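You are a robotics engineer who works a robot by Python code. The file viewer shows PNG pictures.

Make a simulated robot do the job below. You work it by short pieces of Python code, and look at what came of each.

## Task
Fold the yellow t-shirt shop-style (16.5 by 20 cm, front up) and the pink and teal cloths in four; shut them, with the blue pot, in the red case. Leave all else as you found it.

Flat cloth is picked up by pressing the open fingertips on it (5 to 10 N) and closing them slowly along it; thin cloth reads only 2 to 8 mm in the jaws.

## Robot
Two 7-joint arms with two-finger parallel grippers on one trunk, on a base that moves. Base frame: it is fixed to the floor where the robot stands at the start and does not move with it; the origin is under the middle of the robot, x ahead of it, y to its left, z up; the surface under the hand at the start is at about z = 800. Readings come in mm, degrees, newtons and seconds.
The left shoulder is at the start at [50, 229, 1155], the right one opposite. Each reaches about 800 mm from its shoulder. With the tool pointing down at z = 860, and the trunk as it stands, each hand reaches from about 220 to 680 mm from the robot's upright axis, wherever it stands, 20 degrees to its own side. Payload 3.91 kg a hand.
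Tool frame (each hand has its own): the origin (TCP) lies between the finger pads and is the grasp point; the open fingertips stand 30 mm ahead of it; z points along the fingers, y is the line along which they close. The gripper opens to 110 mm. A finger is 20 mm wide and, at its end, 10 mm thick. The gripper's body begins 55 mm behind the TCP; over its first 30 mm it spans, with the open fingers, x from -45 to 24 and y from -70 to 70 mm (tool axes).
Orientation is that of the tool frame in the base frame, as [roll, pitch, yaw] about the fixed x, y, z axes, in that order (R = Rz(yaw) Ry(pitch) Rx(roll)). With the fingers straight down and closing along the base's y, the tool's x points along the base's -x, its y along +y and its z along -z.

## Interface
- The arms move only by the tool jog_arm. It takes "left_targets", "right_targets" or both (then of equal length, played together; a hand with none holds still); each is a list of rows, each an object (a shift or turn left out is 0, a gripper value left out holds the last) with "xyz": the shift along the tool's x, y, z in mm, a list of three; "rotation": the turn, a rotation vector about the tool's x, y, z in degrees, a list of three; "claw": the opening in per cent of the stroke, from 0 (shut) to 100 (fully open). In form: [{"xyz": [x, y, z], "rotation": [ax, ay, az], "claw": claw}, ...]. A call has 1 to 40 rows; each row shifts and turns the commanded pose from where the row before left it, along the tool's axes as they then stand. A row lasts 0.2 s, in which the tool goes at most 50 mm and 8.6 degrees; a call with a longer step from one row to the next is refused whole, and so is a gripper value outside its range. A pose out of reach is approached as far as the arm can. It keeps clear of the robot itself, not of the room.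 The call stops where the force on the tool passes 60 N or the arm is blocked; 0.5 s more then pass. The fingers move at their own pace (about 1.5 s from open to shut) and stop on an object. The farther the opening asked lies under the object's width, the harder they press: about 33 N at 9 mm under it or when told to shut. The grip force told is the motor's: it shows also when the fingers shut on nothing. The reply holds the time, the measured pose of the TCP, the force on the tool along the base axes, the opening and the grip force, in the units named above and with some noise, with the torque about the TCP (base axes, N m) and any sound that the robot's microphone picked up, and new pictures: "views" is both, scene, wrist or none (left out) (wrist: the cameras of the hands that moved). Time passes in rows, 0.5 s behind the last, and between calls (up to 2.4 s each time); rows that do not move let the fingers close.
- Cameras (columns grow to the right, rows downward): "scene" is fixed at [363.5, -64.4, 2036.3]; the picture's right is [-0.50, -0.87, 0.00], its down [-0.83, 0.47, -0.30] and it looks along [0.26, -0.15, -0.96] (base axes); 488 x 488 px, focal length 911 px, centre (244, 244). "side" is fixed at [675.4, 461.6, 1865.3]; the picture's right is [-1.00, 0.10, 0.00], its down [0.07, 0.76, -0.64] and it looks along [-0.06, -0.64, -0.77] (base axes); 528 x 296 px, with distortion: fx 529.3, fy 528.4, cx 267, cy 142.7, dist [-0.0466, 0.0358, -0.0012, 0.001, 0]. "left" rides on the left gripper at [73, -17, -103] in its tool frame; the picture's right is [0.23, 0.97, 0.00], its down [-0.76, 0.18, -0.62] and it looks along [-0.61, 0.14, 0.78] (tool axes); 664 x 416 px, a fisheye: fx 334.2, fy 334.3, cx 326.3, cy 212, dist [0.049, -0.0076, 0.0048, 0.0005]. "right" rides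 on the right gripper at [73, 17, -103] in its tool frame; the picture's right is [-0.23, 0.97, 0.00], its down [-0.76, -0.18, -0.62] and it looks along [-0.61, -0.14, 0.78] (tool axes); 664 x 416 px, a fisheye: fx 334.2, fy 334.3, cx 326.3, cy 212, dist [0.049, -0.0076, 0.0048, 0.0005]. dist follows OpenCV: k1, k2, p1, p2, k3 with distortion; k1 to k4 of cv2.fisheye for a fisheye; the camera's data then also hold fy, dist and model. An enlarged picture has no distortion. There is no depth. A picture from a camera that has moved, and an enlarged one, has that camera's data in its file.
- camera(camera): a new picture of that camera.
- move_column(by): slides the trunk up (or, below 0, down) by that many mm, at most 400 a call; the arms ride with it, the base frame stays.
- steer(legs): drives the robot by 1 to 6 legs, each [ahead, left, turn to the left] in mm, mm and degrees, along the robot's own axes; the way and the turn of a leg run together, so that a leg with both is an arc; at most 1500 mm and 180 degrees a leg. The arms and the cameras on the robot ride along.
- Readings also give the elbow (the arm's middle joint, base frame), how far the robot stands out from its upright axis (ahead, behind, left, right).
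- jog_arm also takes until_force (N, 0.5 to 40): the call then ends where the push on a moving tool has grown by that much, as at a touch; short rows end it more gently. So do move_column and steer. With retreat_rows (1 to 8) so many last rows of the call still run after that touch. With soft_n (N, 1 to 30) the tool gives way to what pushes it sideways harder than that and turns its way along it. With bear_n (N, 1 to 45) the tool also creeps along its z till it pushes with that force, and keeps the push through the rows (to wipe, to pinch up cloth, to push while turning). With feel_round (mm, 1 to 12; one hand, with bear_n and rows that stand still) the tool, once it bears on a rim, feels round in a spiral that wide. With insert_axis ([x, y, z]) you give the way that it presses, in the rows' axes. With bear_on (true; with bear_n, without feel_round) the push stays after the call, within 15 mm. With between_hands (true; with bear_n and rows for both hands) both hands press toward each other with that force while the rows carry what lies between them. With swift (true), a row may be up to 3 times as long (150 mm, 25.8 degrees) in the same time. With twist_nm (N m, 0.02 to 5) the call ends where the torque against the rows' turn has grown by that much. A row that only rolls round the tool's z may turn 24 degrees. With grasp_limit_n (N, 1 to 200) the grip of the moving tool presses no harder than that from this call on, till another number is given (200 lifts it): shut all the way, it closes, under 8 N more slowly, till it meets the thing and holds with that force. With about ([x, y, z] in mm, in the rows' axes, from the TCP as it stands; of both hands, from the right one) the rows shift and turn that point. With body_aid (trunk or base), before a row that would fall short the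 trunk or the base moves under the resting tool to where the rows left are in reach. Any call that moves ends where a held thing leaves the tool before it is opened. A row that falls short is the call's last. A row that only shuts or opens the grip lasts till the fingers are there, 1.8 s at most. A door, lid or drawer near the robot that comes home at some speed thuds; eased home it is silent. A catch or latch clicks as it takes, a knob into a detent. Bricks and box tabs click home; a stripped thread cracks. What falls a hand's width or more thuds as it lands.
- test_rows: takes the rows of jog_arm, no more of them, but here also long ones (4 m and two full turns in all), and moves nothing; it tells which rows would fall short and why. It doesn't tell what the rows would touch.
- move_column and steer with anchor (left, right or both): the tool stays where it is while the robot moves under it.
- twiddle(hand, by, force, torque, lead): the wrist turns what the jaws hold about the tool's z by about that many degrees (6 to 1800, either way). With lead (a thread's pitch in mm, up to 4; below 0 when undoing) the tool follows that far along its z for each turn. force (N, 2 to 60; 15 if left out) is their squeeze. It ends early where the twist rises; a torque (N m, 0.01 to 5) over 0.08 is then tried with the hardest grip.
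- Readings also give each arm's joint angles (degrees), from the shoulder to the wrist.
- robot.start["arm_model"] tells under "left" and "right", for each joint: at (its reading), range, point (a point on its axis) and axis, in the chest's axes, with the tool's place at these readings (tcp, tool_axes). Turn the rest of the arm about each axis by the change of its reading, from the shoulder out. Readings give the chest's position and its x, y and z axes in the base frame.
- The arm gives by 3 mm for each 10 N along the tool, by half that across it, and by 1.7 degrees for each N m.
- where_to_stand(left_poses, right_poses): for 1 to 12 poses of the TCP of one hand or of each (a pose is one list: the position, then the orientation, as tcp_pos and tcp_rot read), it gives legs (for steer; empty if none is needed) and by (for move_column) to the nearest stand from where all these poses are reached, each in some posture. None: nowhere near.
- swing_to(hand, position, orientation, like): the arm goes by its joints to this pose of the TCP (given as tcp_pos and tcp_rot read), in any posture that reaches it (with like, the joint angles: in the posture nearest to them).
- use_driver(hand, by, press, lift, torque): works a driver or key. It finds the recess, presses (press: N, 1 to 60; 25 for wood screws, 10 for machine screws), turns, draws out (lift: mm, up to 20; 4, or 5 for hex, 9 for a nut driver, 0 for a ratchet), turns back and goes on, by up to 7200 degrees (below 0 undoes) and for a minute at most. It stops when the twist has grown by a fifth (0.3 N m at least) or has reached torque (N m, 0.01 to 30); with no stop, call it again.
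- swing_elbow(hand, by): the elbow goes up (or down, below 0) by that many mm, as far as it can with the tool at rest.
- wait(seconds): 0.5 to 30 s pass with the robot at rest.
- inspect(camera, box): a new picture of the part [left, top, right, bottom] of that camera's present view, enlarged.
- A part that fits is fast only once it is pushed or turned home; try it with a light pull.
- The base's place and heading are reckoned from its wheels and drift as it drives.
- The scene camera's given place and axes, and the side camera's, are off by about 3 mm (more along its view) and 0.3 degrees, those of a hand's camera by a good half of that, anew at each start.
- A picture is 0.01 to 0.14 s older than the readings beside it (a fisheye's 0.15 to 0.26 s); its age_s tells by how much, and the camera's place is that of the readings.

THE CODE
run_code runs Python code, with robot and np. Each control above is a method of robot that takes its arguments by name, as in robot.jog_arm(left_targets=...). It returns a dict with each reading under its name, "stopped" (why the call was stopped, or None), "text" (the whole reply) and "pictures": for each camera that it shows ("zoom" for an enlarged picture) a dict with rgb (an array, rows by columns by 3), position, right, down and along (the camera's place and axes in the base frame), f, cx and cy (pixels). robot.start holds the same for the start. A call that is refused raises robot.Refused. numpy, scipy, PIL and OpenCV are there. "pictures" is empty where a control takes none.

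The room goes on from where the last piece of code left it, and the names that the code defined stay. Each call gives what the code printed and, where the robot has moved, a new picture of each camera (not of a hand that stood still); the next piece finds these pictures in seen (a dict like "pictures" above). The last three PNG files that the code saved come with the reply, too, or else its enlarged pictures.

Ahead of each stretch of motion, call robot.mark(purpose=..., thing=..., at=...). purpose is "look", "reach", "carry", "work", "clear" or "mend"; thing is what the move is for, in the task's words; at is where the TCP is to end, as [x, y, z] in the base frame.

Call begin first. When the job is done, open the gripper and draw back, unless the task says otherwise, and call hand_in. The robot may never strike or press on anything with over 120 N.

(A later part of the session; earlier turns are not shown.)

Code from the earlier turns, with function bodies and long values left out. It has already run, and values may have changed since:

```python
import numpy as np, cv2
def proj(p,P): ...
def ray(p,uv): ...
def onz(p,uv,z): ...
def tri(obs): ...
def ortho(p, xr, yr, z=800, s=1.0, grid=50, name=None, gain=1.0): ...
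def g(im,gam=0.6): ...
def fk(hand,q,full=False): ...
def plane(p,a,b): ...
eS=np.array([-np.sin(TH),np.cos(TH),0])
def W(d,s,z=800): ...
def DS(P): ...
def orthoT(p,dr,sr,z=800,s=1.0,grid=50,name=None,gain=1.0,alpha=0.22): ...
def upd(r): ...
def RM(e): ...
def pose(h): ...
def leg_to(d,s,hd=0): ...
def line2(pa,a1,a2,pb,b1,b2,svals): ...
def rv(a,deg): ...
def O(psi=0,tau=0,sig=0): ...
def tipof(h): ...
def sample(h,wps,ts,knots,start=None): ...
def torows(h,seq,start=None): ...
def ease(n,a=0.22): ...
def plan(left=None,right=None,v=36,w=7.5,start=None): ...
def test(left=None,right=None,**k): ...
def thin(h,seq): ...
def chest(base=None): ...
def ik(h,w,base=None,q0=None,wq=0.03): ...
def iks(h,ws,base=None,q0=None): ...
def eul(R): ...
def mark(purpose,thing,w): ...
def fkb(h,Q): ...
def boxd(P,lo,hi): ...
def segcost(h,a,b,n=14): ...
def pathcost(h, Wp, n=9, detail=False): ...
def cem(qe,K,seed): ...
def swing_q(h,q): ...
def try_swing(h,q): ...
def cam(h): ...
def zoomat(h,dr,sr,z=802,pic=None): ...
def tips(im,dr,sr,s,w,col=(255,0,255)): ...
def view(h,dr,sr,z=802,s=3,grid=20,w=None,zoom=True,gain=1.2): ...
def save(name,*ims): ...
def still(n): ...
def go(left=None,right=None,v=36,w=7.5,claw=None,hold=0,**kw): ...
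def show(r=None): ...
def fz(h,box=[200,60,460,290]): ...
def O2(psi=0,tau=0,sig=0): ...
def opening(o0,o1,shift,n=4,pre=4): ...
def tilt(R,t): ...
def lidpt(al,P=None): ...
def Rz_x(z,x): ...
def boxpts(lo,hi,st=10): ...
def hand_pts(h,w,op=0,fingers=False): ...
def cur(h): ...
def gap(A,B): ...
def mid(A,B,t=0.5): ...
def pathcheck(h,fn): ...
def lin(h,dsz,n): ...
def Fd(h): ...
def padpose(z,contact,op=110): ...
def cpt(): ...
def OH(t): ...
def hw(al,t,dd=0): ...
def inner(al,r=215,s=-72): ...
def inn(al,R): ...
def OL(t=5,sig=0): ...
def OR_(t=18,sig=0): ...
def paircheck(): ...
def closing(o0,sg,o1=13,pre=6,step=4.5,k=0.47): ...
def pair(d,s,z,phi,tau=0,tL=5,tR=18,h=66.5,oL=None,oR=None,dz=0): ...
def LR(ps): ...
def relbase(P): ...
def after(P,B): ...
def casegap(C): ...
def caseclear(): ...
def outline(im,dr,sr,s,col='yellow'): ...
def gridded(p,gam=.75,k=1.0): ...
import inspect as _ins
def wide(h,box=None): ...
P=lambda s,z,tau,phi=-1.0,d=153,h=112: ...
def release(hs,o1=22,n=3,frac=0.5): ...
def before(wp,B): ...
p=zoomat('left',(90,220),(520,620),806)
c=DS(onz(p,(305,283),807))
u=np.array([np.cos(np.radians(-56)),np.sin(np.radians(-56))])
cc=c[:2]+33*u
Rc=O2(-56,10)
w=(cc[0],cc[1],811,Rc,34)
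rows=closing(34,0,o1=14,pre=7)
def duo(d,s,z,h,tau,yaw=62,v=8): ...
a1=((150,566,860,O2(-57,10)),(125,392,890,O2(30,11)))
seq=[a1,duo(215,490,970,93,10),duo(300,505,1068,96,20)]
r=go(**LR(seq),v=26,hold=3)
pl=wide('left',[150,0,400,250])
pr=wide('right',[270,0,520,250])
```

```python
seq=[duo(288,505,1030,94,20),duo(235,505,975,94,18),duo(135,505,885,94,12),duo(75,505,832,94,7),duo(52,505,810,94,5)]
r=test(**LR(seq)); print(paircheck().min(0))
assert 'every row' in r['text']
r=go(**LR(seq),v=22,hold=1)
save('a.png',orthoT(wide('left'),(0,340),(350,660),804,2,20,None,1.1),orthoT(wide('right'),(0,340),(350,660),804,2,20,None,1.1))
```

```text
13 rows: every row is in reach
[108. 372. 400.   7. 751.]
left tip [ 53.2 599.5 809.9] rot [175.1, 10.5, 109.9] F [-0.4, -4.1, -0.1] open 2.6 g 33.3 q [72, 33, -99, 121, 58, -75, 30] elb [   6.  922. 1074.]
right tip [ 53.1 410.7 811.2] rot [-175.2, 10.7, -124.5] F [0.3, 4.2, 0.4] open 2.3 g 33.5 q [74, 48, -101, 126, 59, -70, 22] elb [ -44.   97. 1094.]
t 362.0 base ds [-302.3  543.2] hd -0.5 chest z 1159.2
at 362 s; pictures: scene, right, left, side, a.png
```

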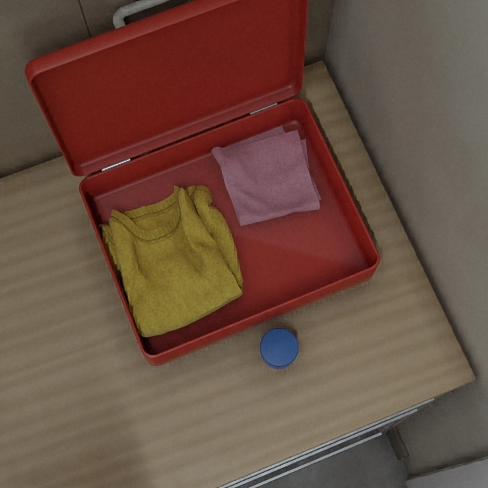

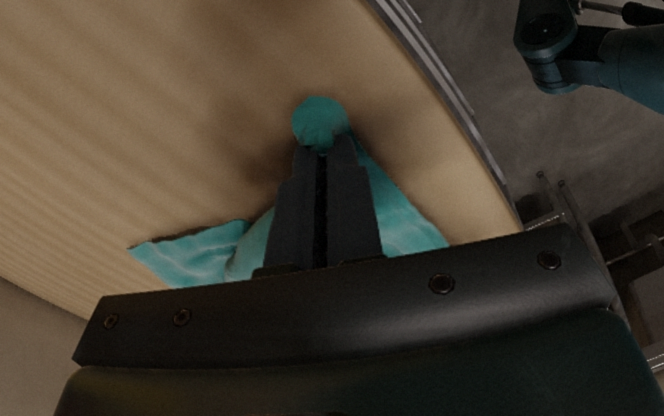

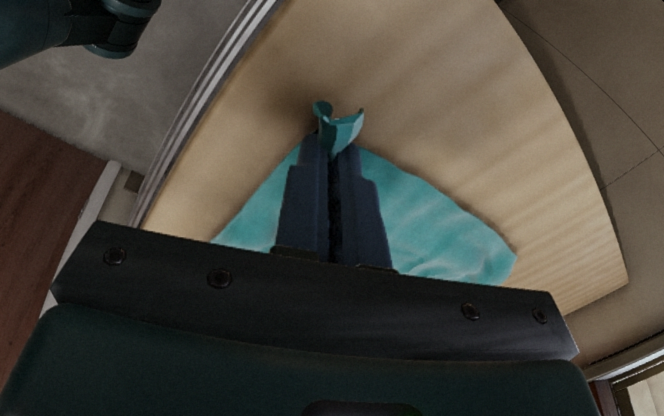

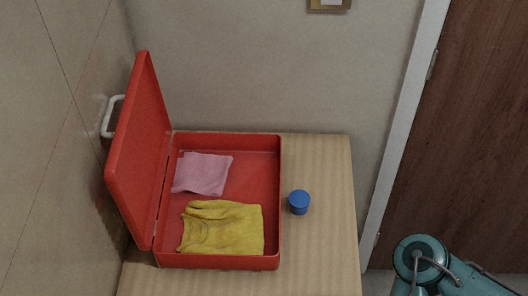

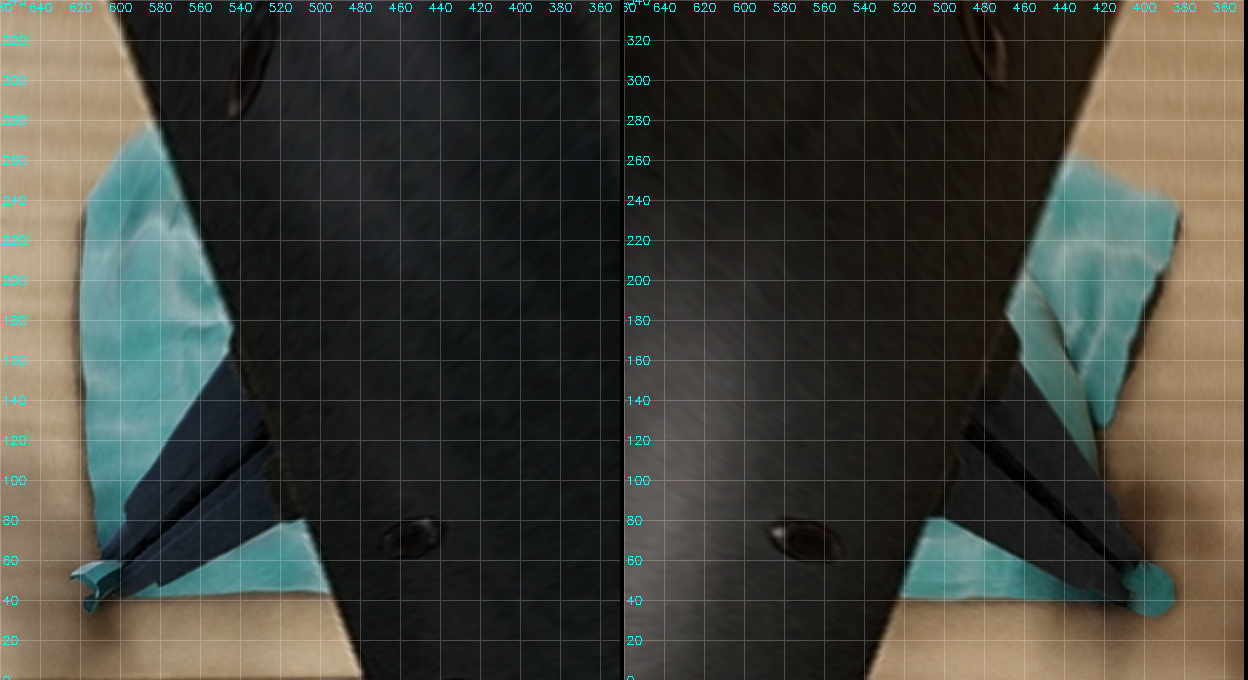

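```python
rows=opening(4,30,0,n=3,pre=0)+still(2)
mark('clear','teal cloth',(190,590,940,O(-110,5)))
r=upd(robot.jog_arm(left_targets=rows,right_targets=rows))
tl,tr=tipof('left'),tipof('right')
wl=[(tl[0]-2,tl[1]+3,845,None),(205,560,950,O(-120,6),38)]
wr=[(tr[0]-2,tr[1]-3,845,None),(70,420,940,O2(25,8),38)]
r=test(left=wl,right=wr); print(paircheck().min(0))
r=go(left=wl,right=wr,v=30,hold=1)
save('a.png',orthoT(wide('left'),(0,320),(350,660),804,2,20,None,1.1),orthoT(wide('right'),(0,320),(350,660),804,2,20,None,1.1))
```

```text
11 rows: every row is in reach
[ 77. 387. 518.  15. 749.]
left tip [203.8 561.6 945.8] rot [176.0, -3.0, 53.4] F [0.1, -0.3, 0.1] open 38.0 g 0.0 q [91, 14, -90, 82, 86, -89, -52] elb [  52.  830. 1164.]
right tip [ 68.6 419.6 937.5] rot [-180.0, 6.9, -162.4] F [-0.3, 0.3, 0.4] open 38.0 g 0.2 q [88, 44, -88, 126, 83, -87, 57] elb [ -18.  115. 1151.]
t 366.9 base ds [-302.3  543.2] hd -0.5 chest z 1159.4
at 367 s; pictures: scene, right, left, side, a.png
```

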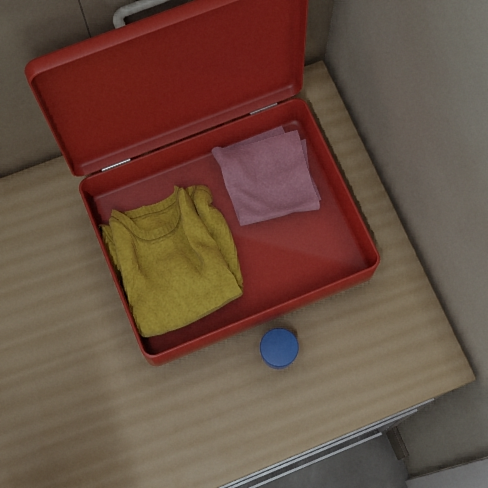

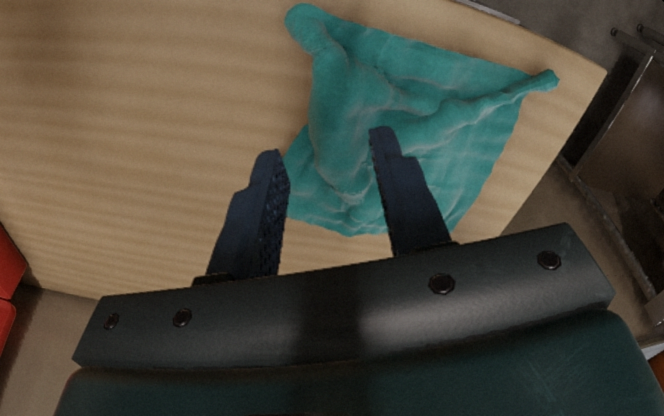

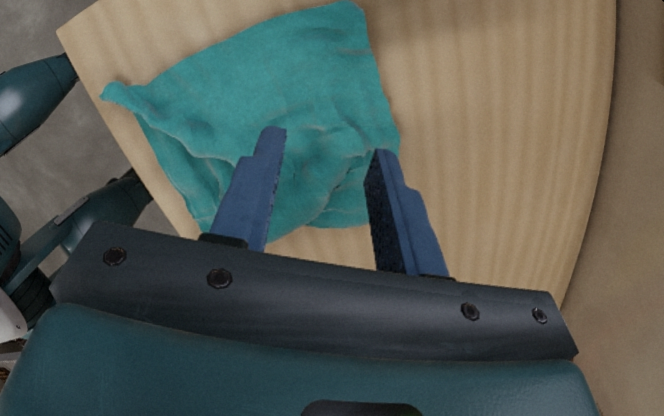

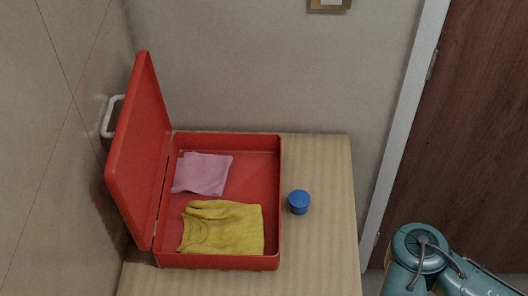

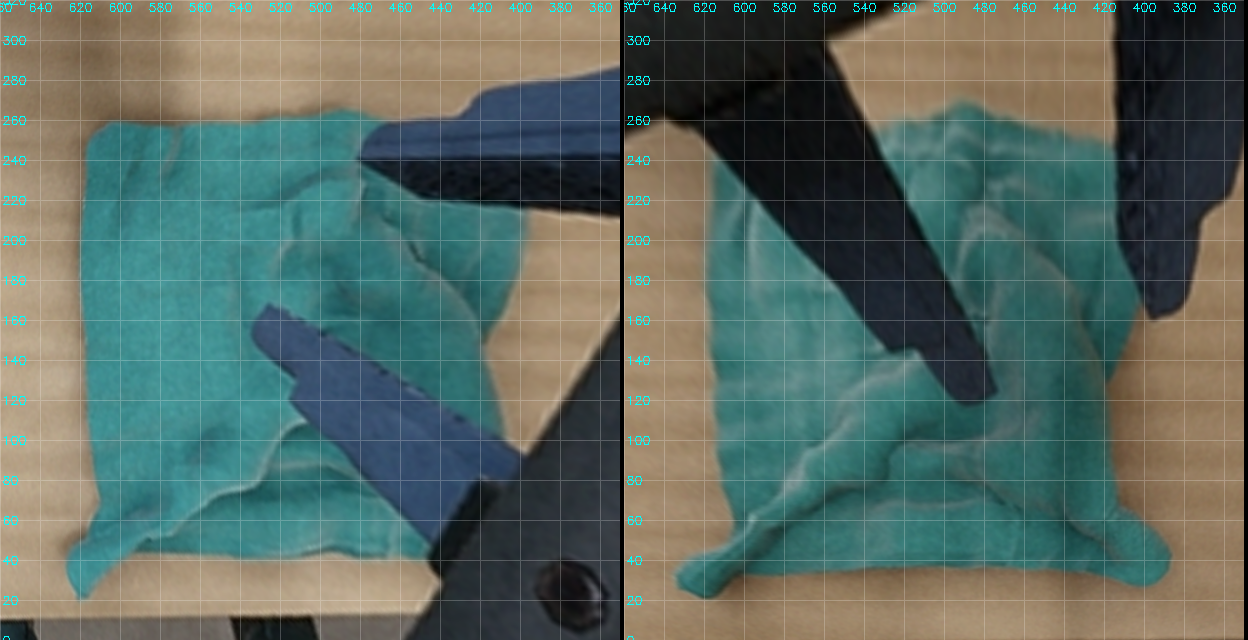

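```python
save('a.png',g(zoomat('right',(10,150),(370,490),808)['rgb'],.8),g(zoomat('right',(100,270),(370,500),808)['rgb'],.8))
save('b.png',g(zoomat('left',(10,130),(530,640),808)['rgb'],.8),g(zoomat('left',(200,280),(540,640),808)['rgb'],.8))
save('c.png',g(zoomat('left',(90,280),(370,540),808)['rgb'],.8),g(zoomat('right',(10,120),(520,640),808)['rgb'],.8))
```

```text
at 367 s; pictures: a.png, b.png, c.png
```

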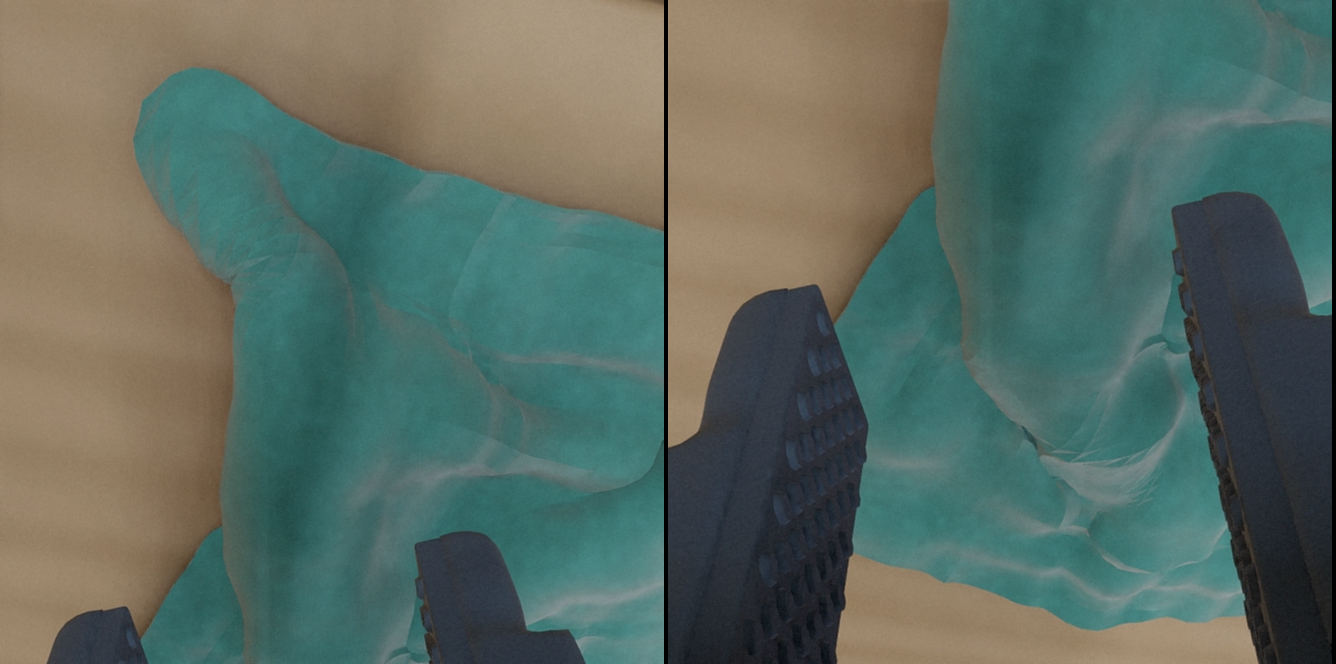

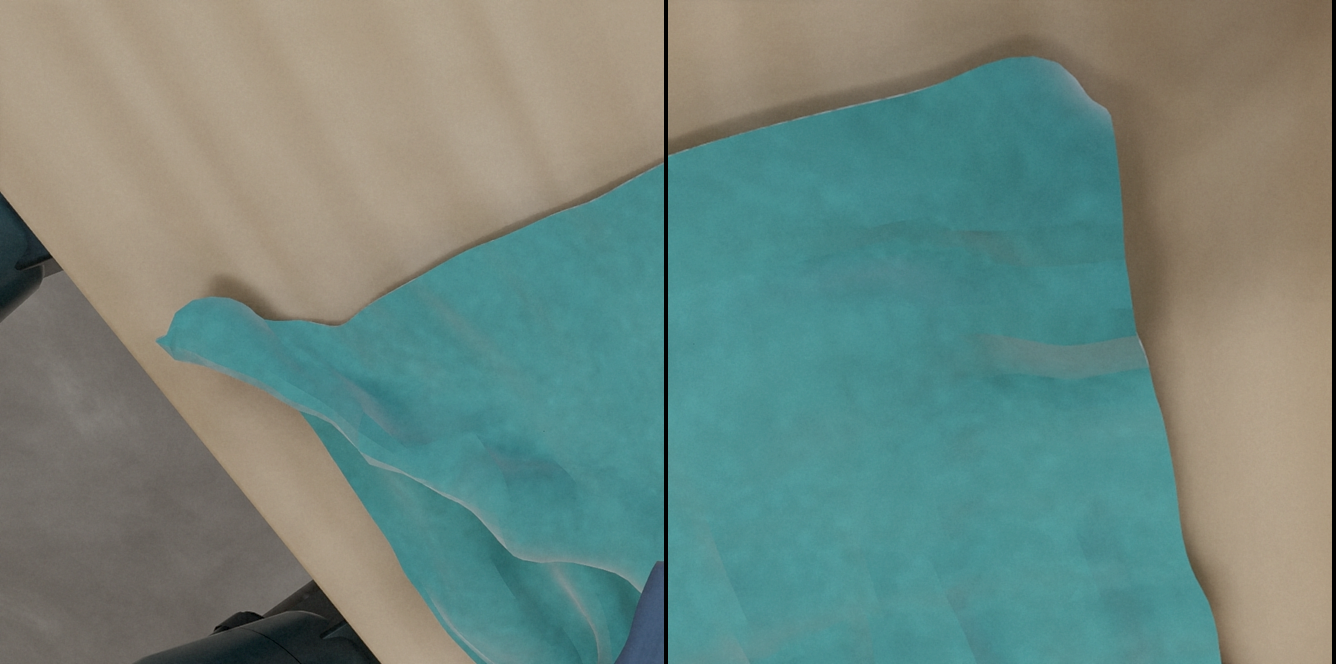

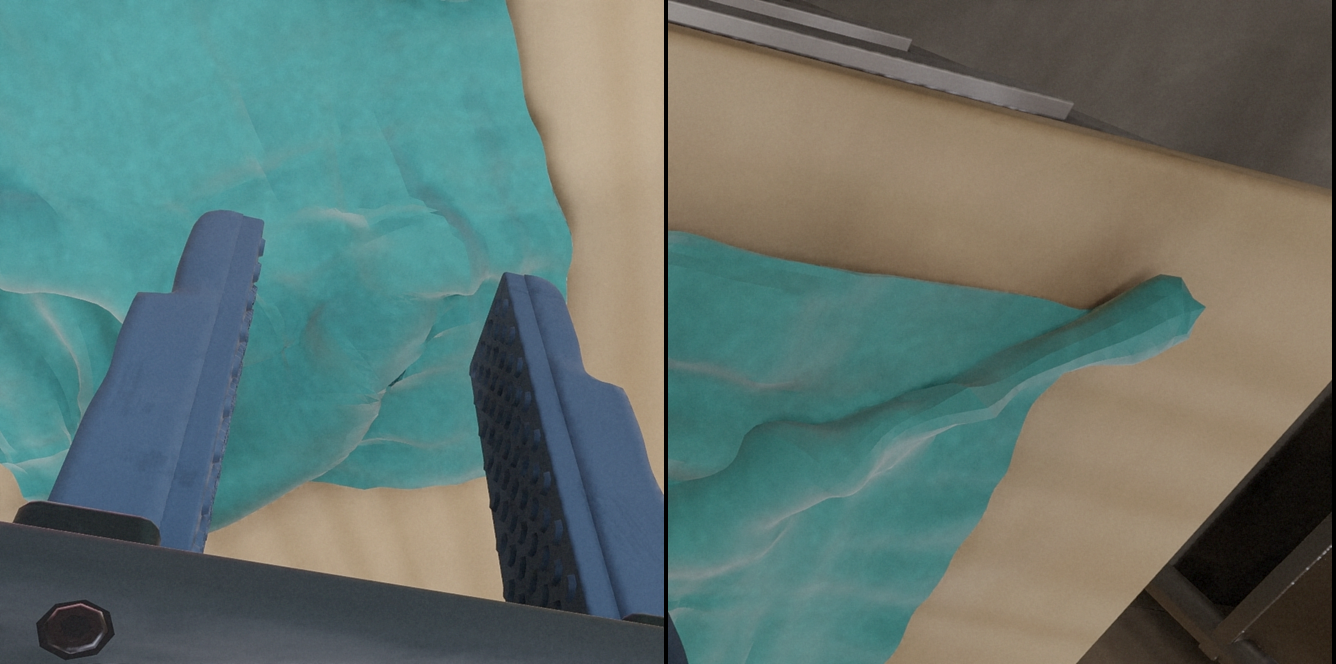

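```python
wR=(159,447,818,O2(43,4),74); wL=(68,580,818,O2(-53,8),22)
wl=[(110,585,890,O2(-70,8),28),wL]; wr=[(140,440,880,O2(40,5),66),wR]
r=test(left=wl,right=wr); print(paircheck().min(0))
assert 'every row' in r['text']
mark('work','teal cloth',(159,447,803,wR[3]))
r=go(left=wl,right=wr,v=26,hold=1)
save('a.png',fz('left',[180,20,480,250]),fz('right',[150,20,500,250]))
```

```text
12 rows: every row is in reach
[ 50. 409. 485.  17. 795.]
left tip [ 68.9 579.3 817. ] rot [179.8, 8.1, 119.7] F [-0.1, -0.2, 0.1] open 22.1 g 0.1 q [74, 28, -97, 113, 66, -76, 35] elb [  19.  900. 1079.]
right tip [159.7 446.5 817.6] rot [-179.6, 4.0, -143.7] F [-0.1, 0.3, 0.4] open 74.2 g 0.0 q [76, 30, -94, 96, 75, -76, 24] elb [  13.  174. 1094.]
t 369.8 base ds [-302.3  543.2] hd -0.5 chest z 1160.5
at 370 s; pictures: scene, right, left, side, a.png
```

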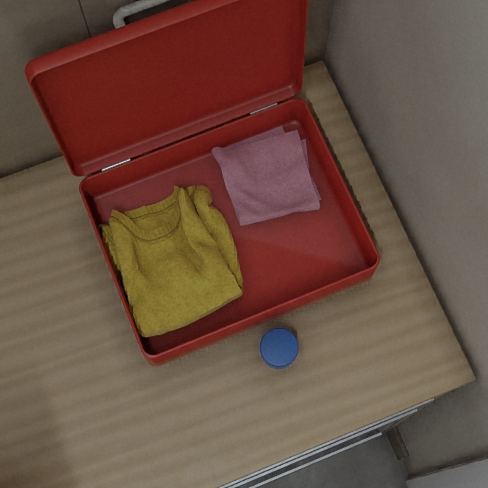

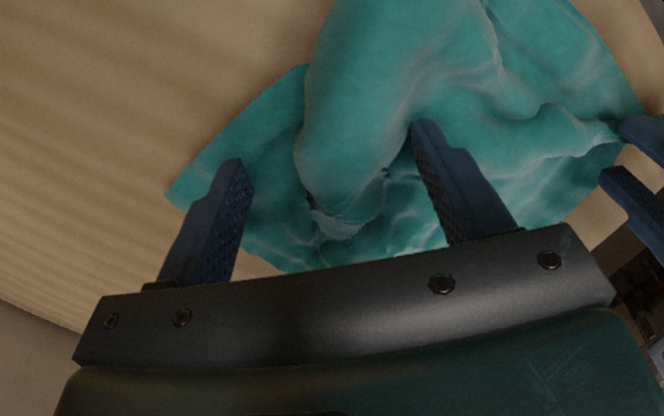

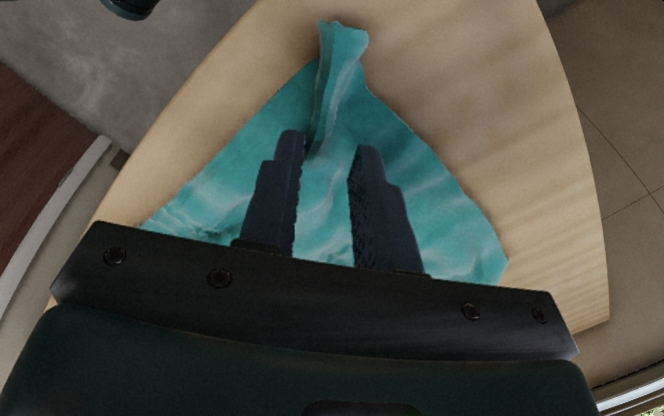

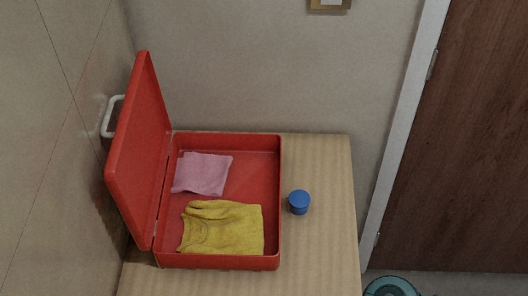

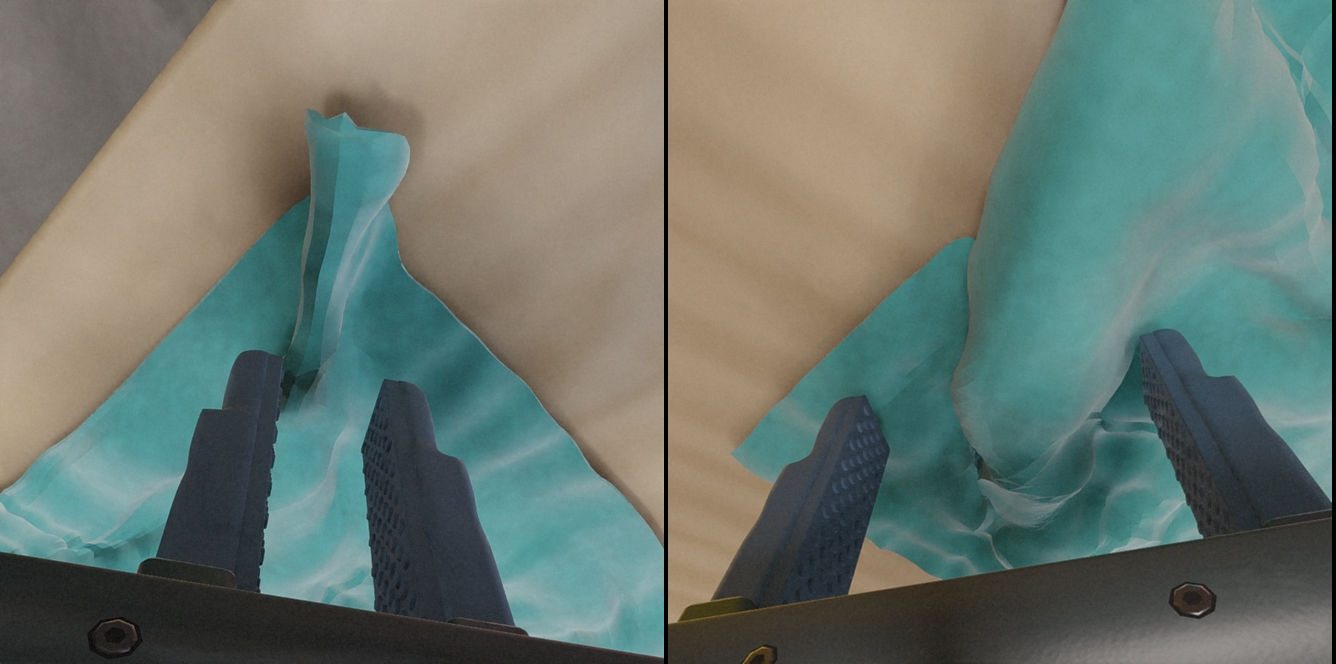

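```python
lrows=lin('left',(-8,2,-8),2)+still(5); rrows=lin('right',(0,0,-8),2)+still(5)
for i in range(7):
    lrows.append({'xyz':[0,0,0],'claw':float((22+(i+1)*4)/1.1)}); rrows.append({'xyz':[0,0,0],'claw':float(min(100,(74+(i+1)*5.1)/1.1))})
lrows+=still(2); rrows+=still(2)
r=upd(robot.jog_arm(left_targets=lrows,right_targets=rrows,bear_n=5)); show(r)
save('a.png',g(wide('left',[130,0,530,300])['rgb'],.85),g(wide('right',[100,0,560,300])['rgb'],.85))
```

```text
left tip [ 61.7 579.7 800.5] rot [179.9, 8.5, 119.9] F [0.4, 0.2, 5.8] open 50.2 g 0.0 q [72, 28, -98, 113, 63, -75, 36] elb [  15.  901. 1069.]
right tip [160.3 446.7 802.4] rot [-179.7, 3.9, -143.6] F [-0.7, -0.3, 5.9] open 109.6 g 0.1 q [74, 30, -94, 94, 74, -76, 23] elb [  13.  177. 1084.]
t 384.0 base ds [-302.3  543.2] hd -0.5 chest z 1160.5
at 384 s; pictures: scene, right, left, side, a.png
```

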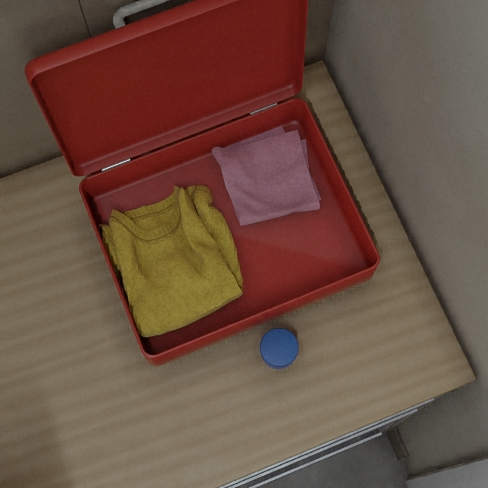

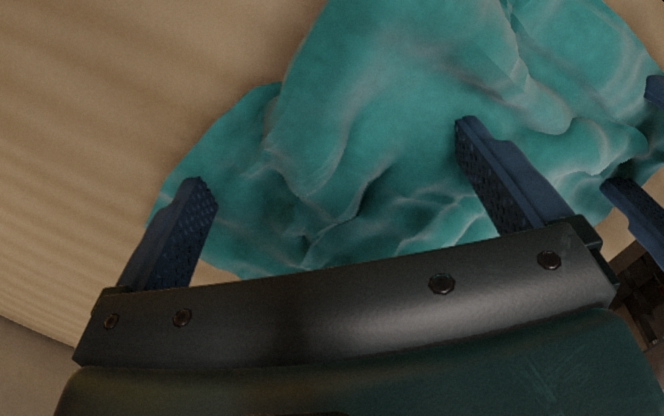

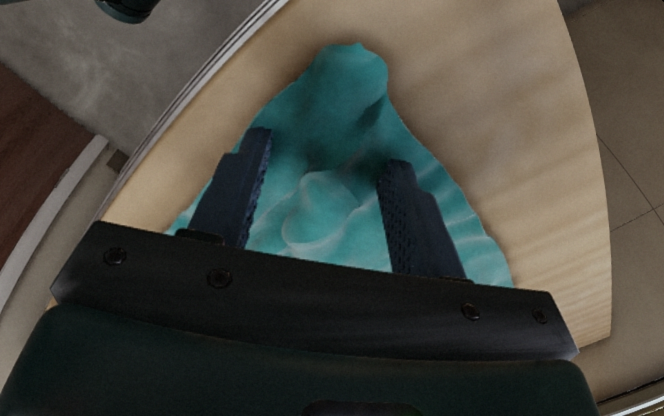

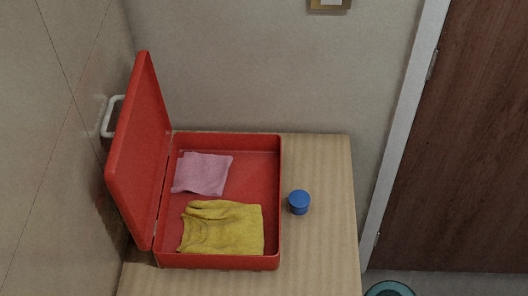

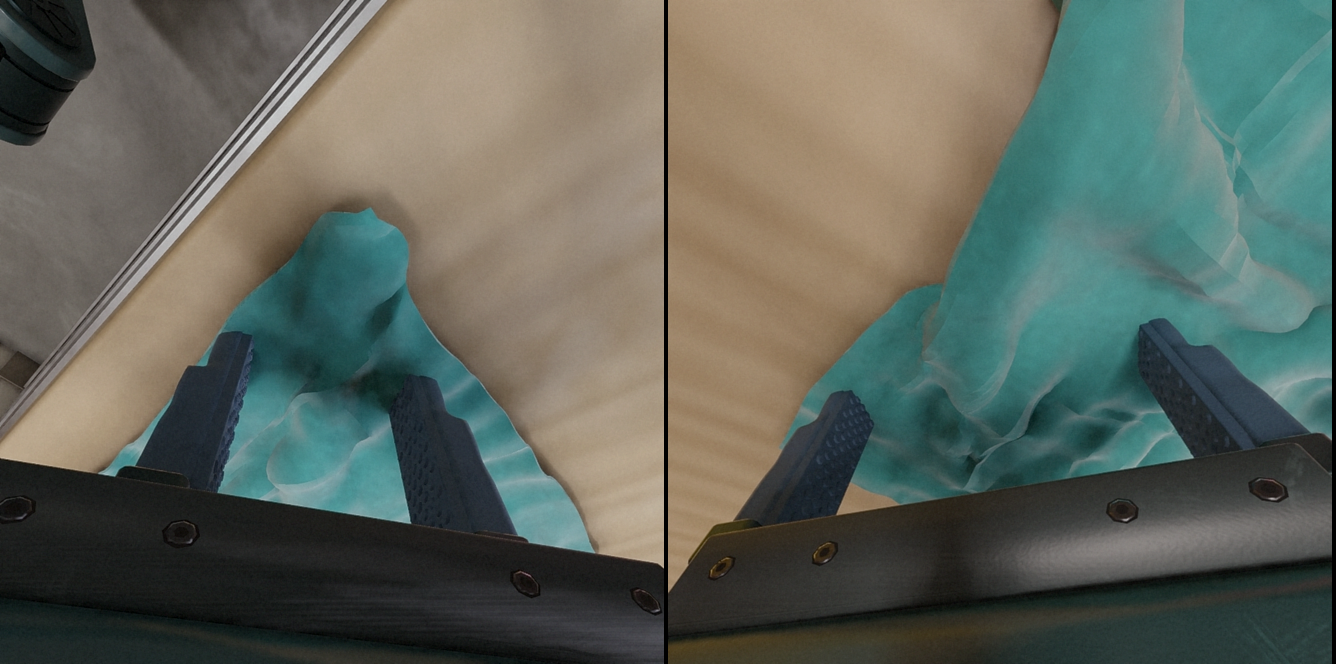

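```python
r=go(right=[(158,445,835,None),(140,425,885,O2(50,5),60)],v=20,hold=1)
save('a.png',orthoT(wide('right'),(0,320),(340,660),804,2.5,20,None,1.1))
save('b.png',g(zoomat('right',(20,260),(360,500),808)['rgb'],.8))
```

```text
left tip [ 61.7 579.8 800.5] rot [179.9, 8.4, 119.9] F [-0.1, 0.3, 5.7] open 50.2 g 0.1 q [72, 28, -98, 114, 63, -75, 36] elb [  15.  901. 1069.]
right tip [139.7 425.2 882.7] rot [-179.9, 4.9, -137.0] F [-0.1, 0.4, 0.0] open 59.7 g 0.0 q [81, 38, -89, 106, 80, -83, 18] elb [  -2.  140. 1119.]
t 385.7 base ds [-302.3  543.2] hd -0.5 chest z 1160.5
at 386 s; pictures: scene, right, side, a.png, b.png
```

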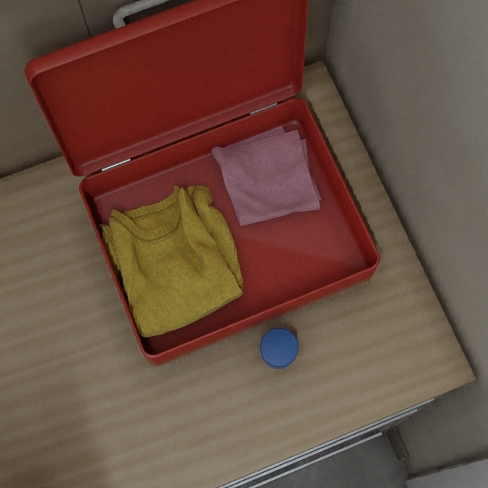

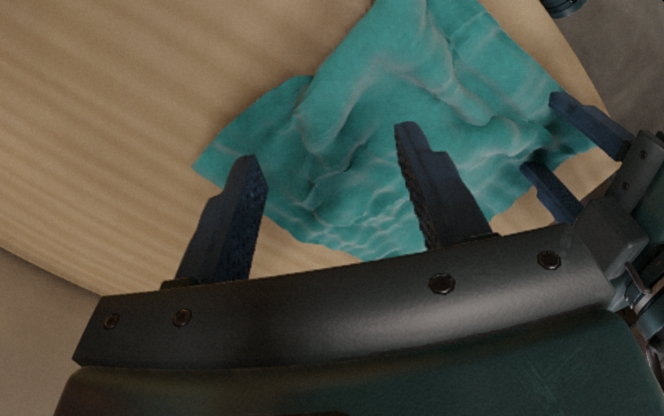

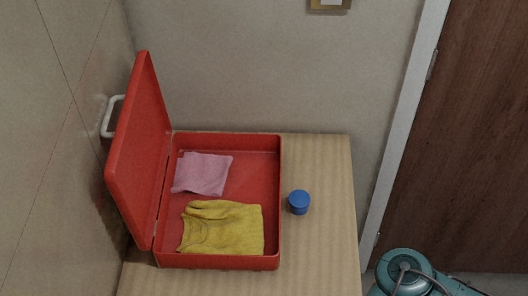

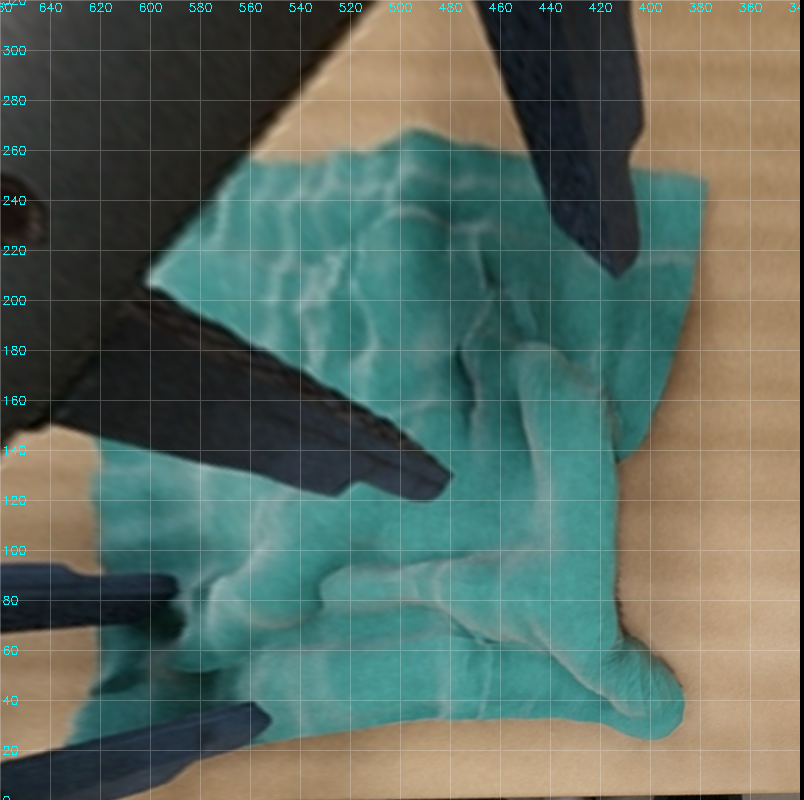

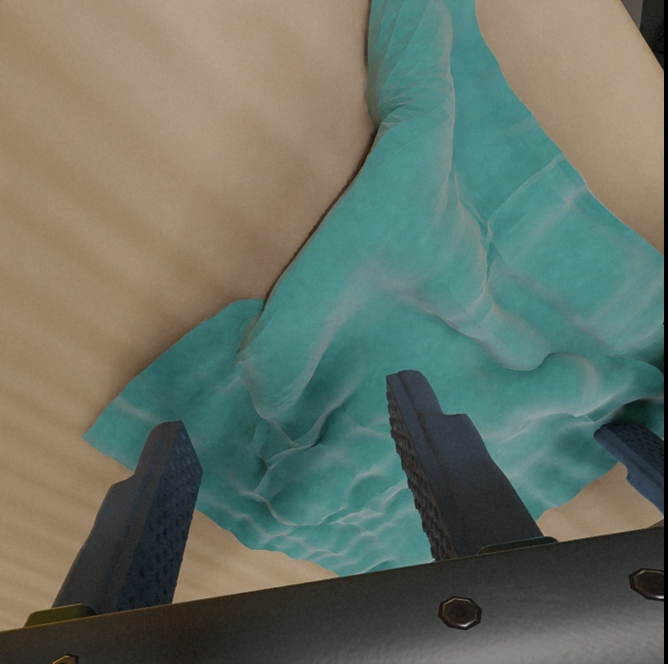

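```python
Rd=O2(62,8)
ws=[(160,403,850,Rd,0),(160,403,812,Rd,0)]
mark('work','teal cloth',(160,372,803,Rd))
r=go(right=ws,v=16)
save('b.png',fz('right',[150,0,500,260]))
rows=lin('right',(0,0,-6),1)+still(5)+lin('right',(2,-30,0),8)+still(1)
r=upd(robot.jog_arm(right_targets=rows,bear_n=4)); show(r)
save('a.png',g(wide('right',[100,0,560,300])['rgb'],.85))
```

```text
left tip [ 61.6 579.7 800.5] rot [179.9, 8.4, 119.9] F [-0.1, 0.4, 5.7] open 50.2 g 0.1 q [72, 28, -98, 113, 63, -75, 36] elb [  15.  901. 1069.]
right tip [159.9 402.8 811.4] rot [179.9, 8.1, -125.3] F [-0.2, 0.6, 0.2] open 0.0 g 25.3 q [74, 40, -93, 99, 76, -71, -1] elb [ -16.  130. 1090.]
t 387.4 base ds [-302.3  543.2] hd -0.5 chest z 1160.8
left tip [ 61.7 579.7 800.5] rot [179.9, 8.5, 119.9] F [0.2, 0.2, 5.7] open 50.2 g 0.1 q [72, 28, -98, 113, 63, -75, 36] elb [  15.  901. 1069.]
right tip [162.7 374.6 802.6] rot [179.9, 8.4, -125.2] F [-0.5, 1.7, 4.7] open 0.0 g 25.0 q [72, 44, -92, 98, 76, -69, -6] elb [ -30.  114. 1089.]
t 390.6 base ds [-302.3  543.2] hd -0.5 chest z 1160.8
at 391 s; pictures: scene, right, side, b.png, a.png
```

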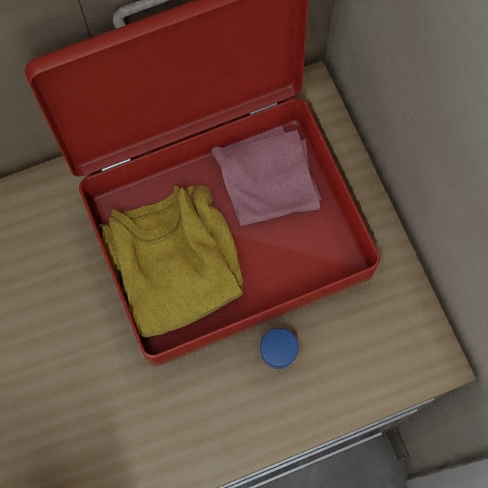

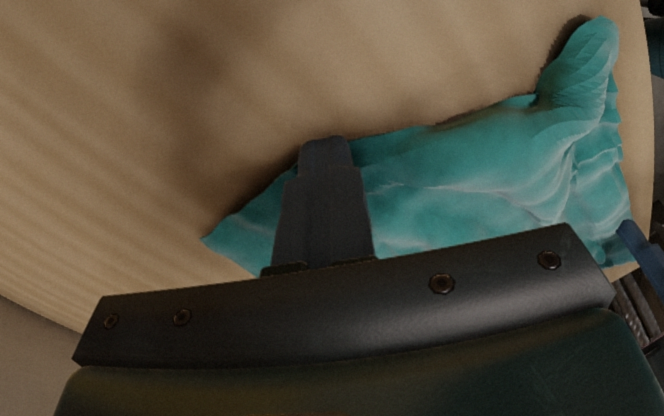

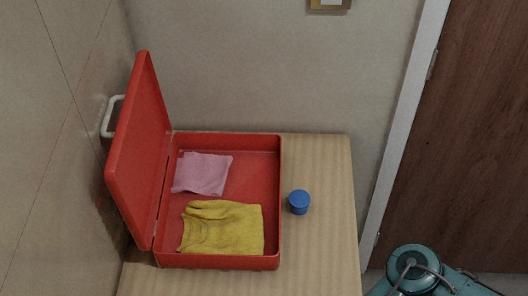

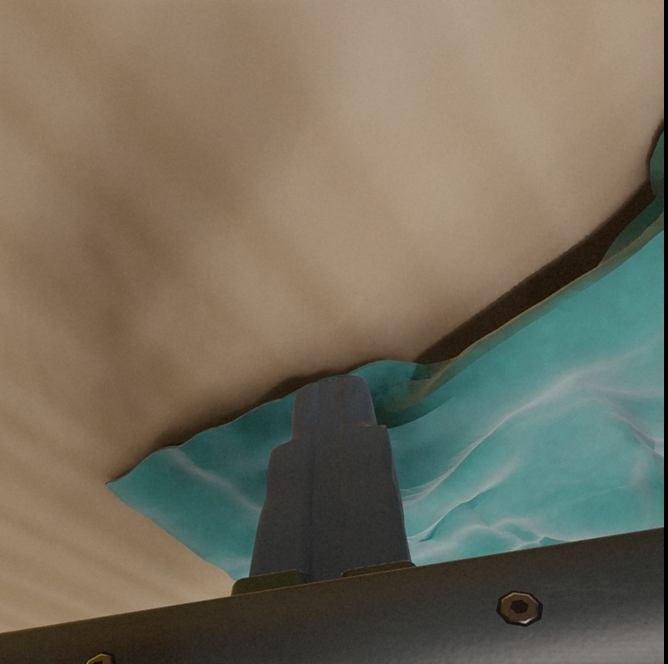

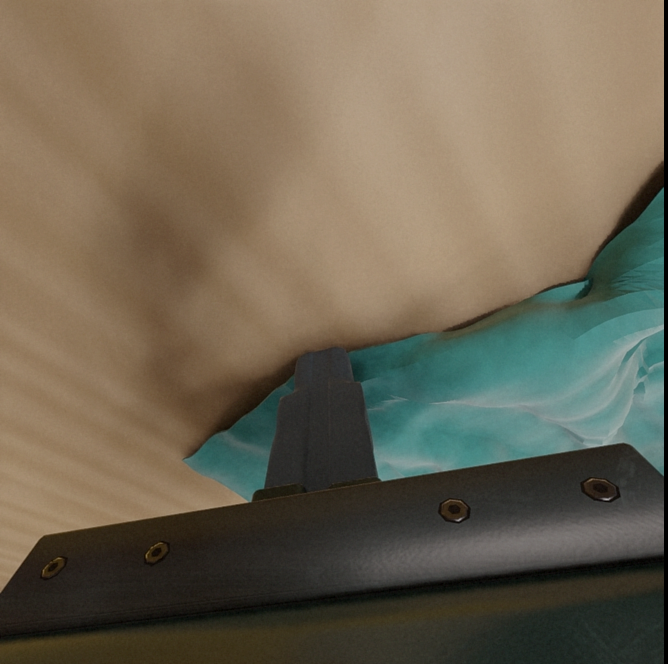

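```python
tl,tr=tipof('left'),tipof('right')
L,R_=pair(143,497,872,0,0,5,12,h=102,oL=40,oR=40)
wl=[(tl[0],tl[1],835,None),(170,600,890,O(-100,7),44),(235,545,885,O(-150,5),40),L]
wr=[(tr[0],tr[1],835,None),(115,370,885,O2(48,9),20),(60,420,885,O2(25,10),36),R_]
r=test(left=wl,right=wr); print(paircheck().min(0))
assert 'every row' in r['text']
mark('reach','teal cloth',L)
r=go(left=wl,right=wr,hold=1)
a=orthoT(wide('left'),(-10,300),(340,660),804,2,20,None,1.1); b=orthoT(wide('right'),(-10,300),(340,660),804,2,20,None,1.1)
save('a.png',a,b)
```

```text
23 rows: every row is in reach
[101. 309. 412.   3. 716.]
left tip [245.2 496.2 868.8] rot [179.8, -4.9, -6.8] F [-0.4, 0.0, 0.2] open 40.3 g 0.0 q [84, -2, -96, 56, 84, -80, -121] elb [  54.  740. 1129.]
right tip [ 41.  496.2 868.5] rot [-179.8, 12.2, 173.2] F [-0.5, 0.2, -0.1] open 39.9 g 0.0 q [73, 26, -90, 125, 61, -94, 98] elb [  19.  197. 1076.]
t 395.8 base ds [-302.3  543.2] hd -0.5 chest z 1160.8
at 396 s; pictures: scene, right, left, side, a.png
```

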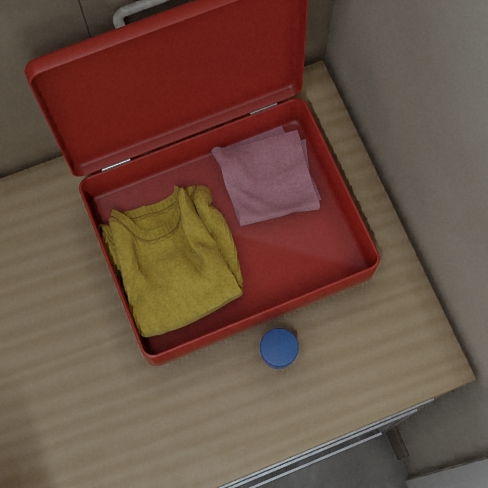

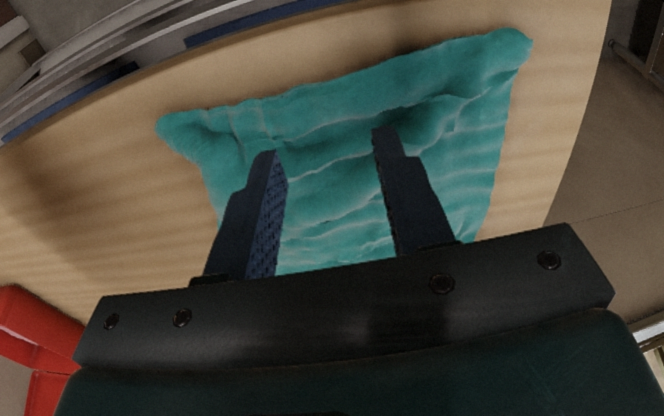

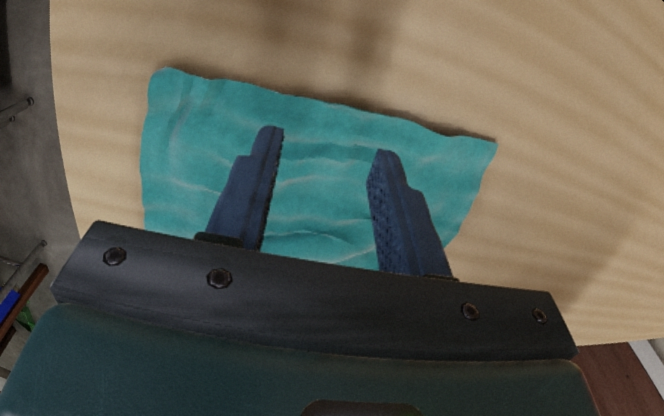

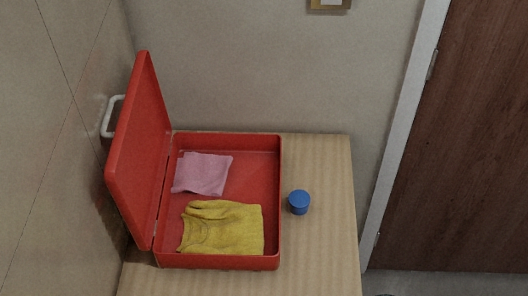

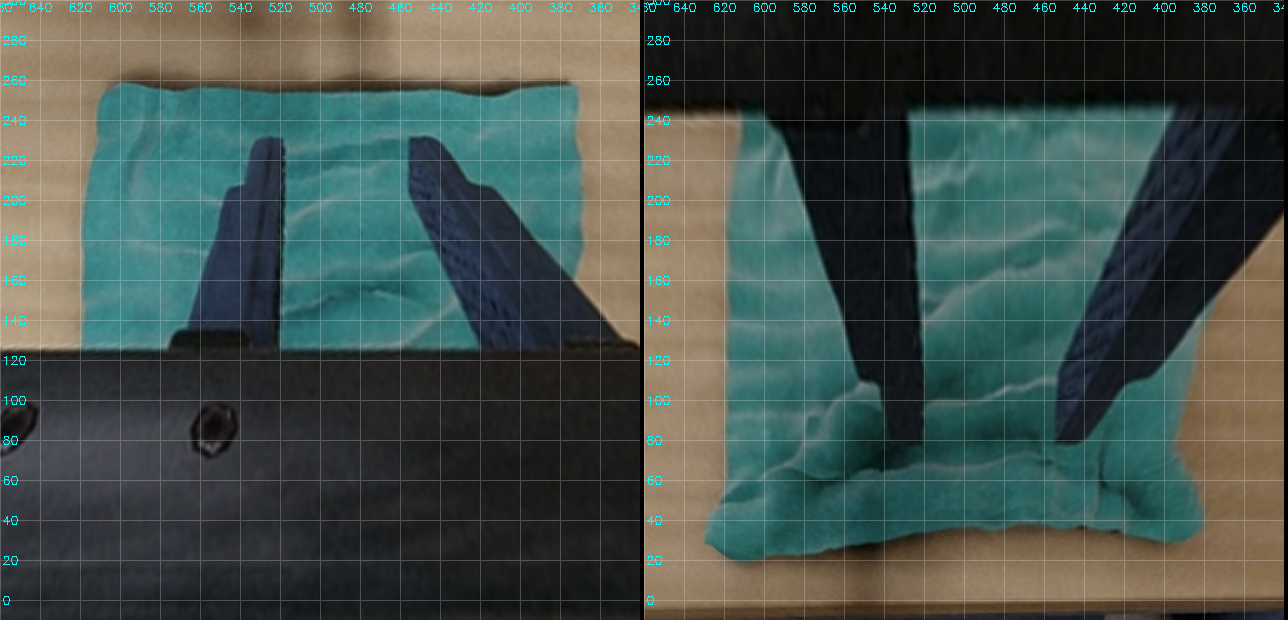

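```python
L,R_=pair(146,496,808,-3,0,5,12,h=95,oL=36,oR=36)
L=(241,491,809,L[3],36); R_=(52,501,810,R_[3],36)
r=go(left=[L],right=[R_],v=20)
mark('work','teal cloth',(241,491,802,L[3]))
rows=closing(36,0,o1=14,pre=7)
r=upd(robot.jog_arm(left_targets=rows,right_targets=rows,bear_n=8)); show(r)
save('a.png',fz('left'),fz('right'))
```

```text
left tip [241.  492.4 808.7] rot [-179.7, -4.9, -10.1] F [-0.3, -0.3, 0.3] open 36.3 g 0.0 q [78, -4, -98, 51, 81, -75, -125] elb [  48.  727. 1095.]
right tip [ 51.4 501.  809.7] rot [-179.9, 11.6, 170.2] F [-0.1, 0.3, 0.0] open 36.0 g 0.1 q [67, 24, -94, 118, 53, -89, 97] elb [  11.  204. 1046.]
t 397.3 base ds [-302.3  543.2] hd -0.5 chest z 1160.8
left tip [241.7 491.6 799.5] rot [-179.5, -4.7, -10.3] F [-0.4, 0.0, 6.6] open 3.0 g 4.5 q [77, -6, -98, 49, 80, -74, -126] elb [  45.  721. 1089.]
right tip [ 53.3 501.7 803.9] rot [180.0, 12.1, 170.0] F [-1.3, 1.3, 9.1] open 5.3 g 3.7 q [66, 24, -95, 117, 52, -89, 97] elb [   9.  205. 1042.]
t 406.0 base ds [-302.3  543.2] hd -0.5 chest z 1160.8
at 406 s; pictures: scene, right, left, side, a.png
```

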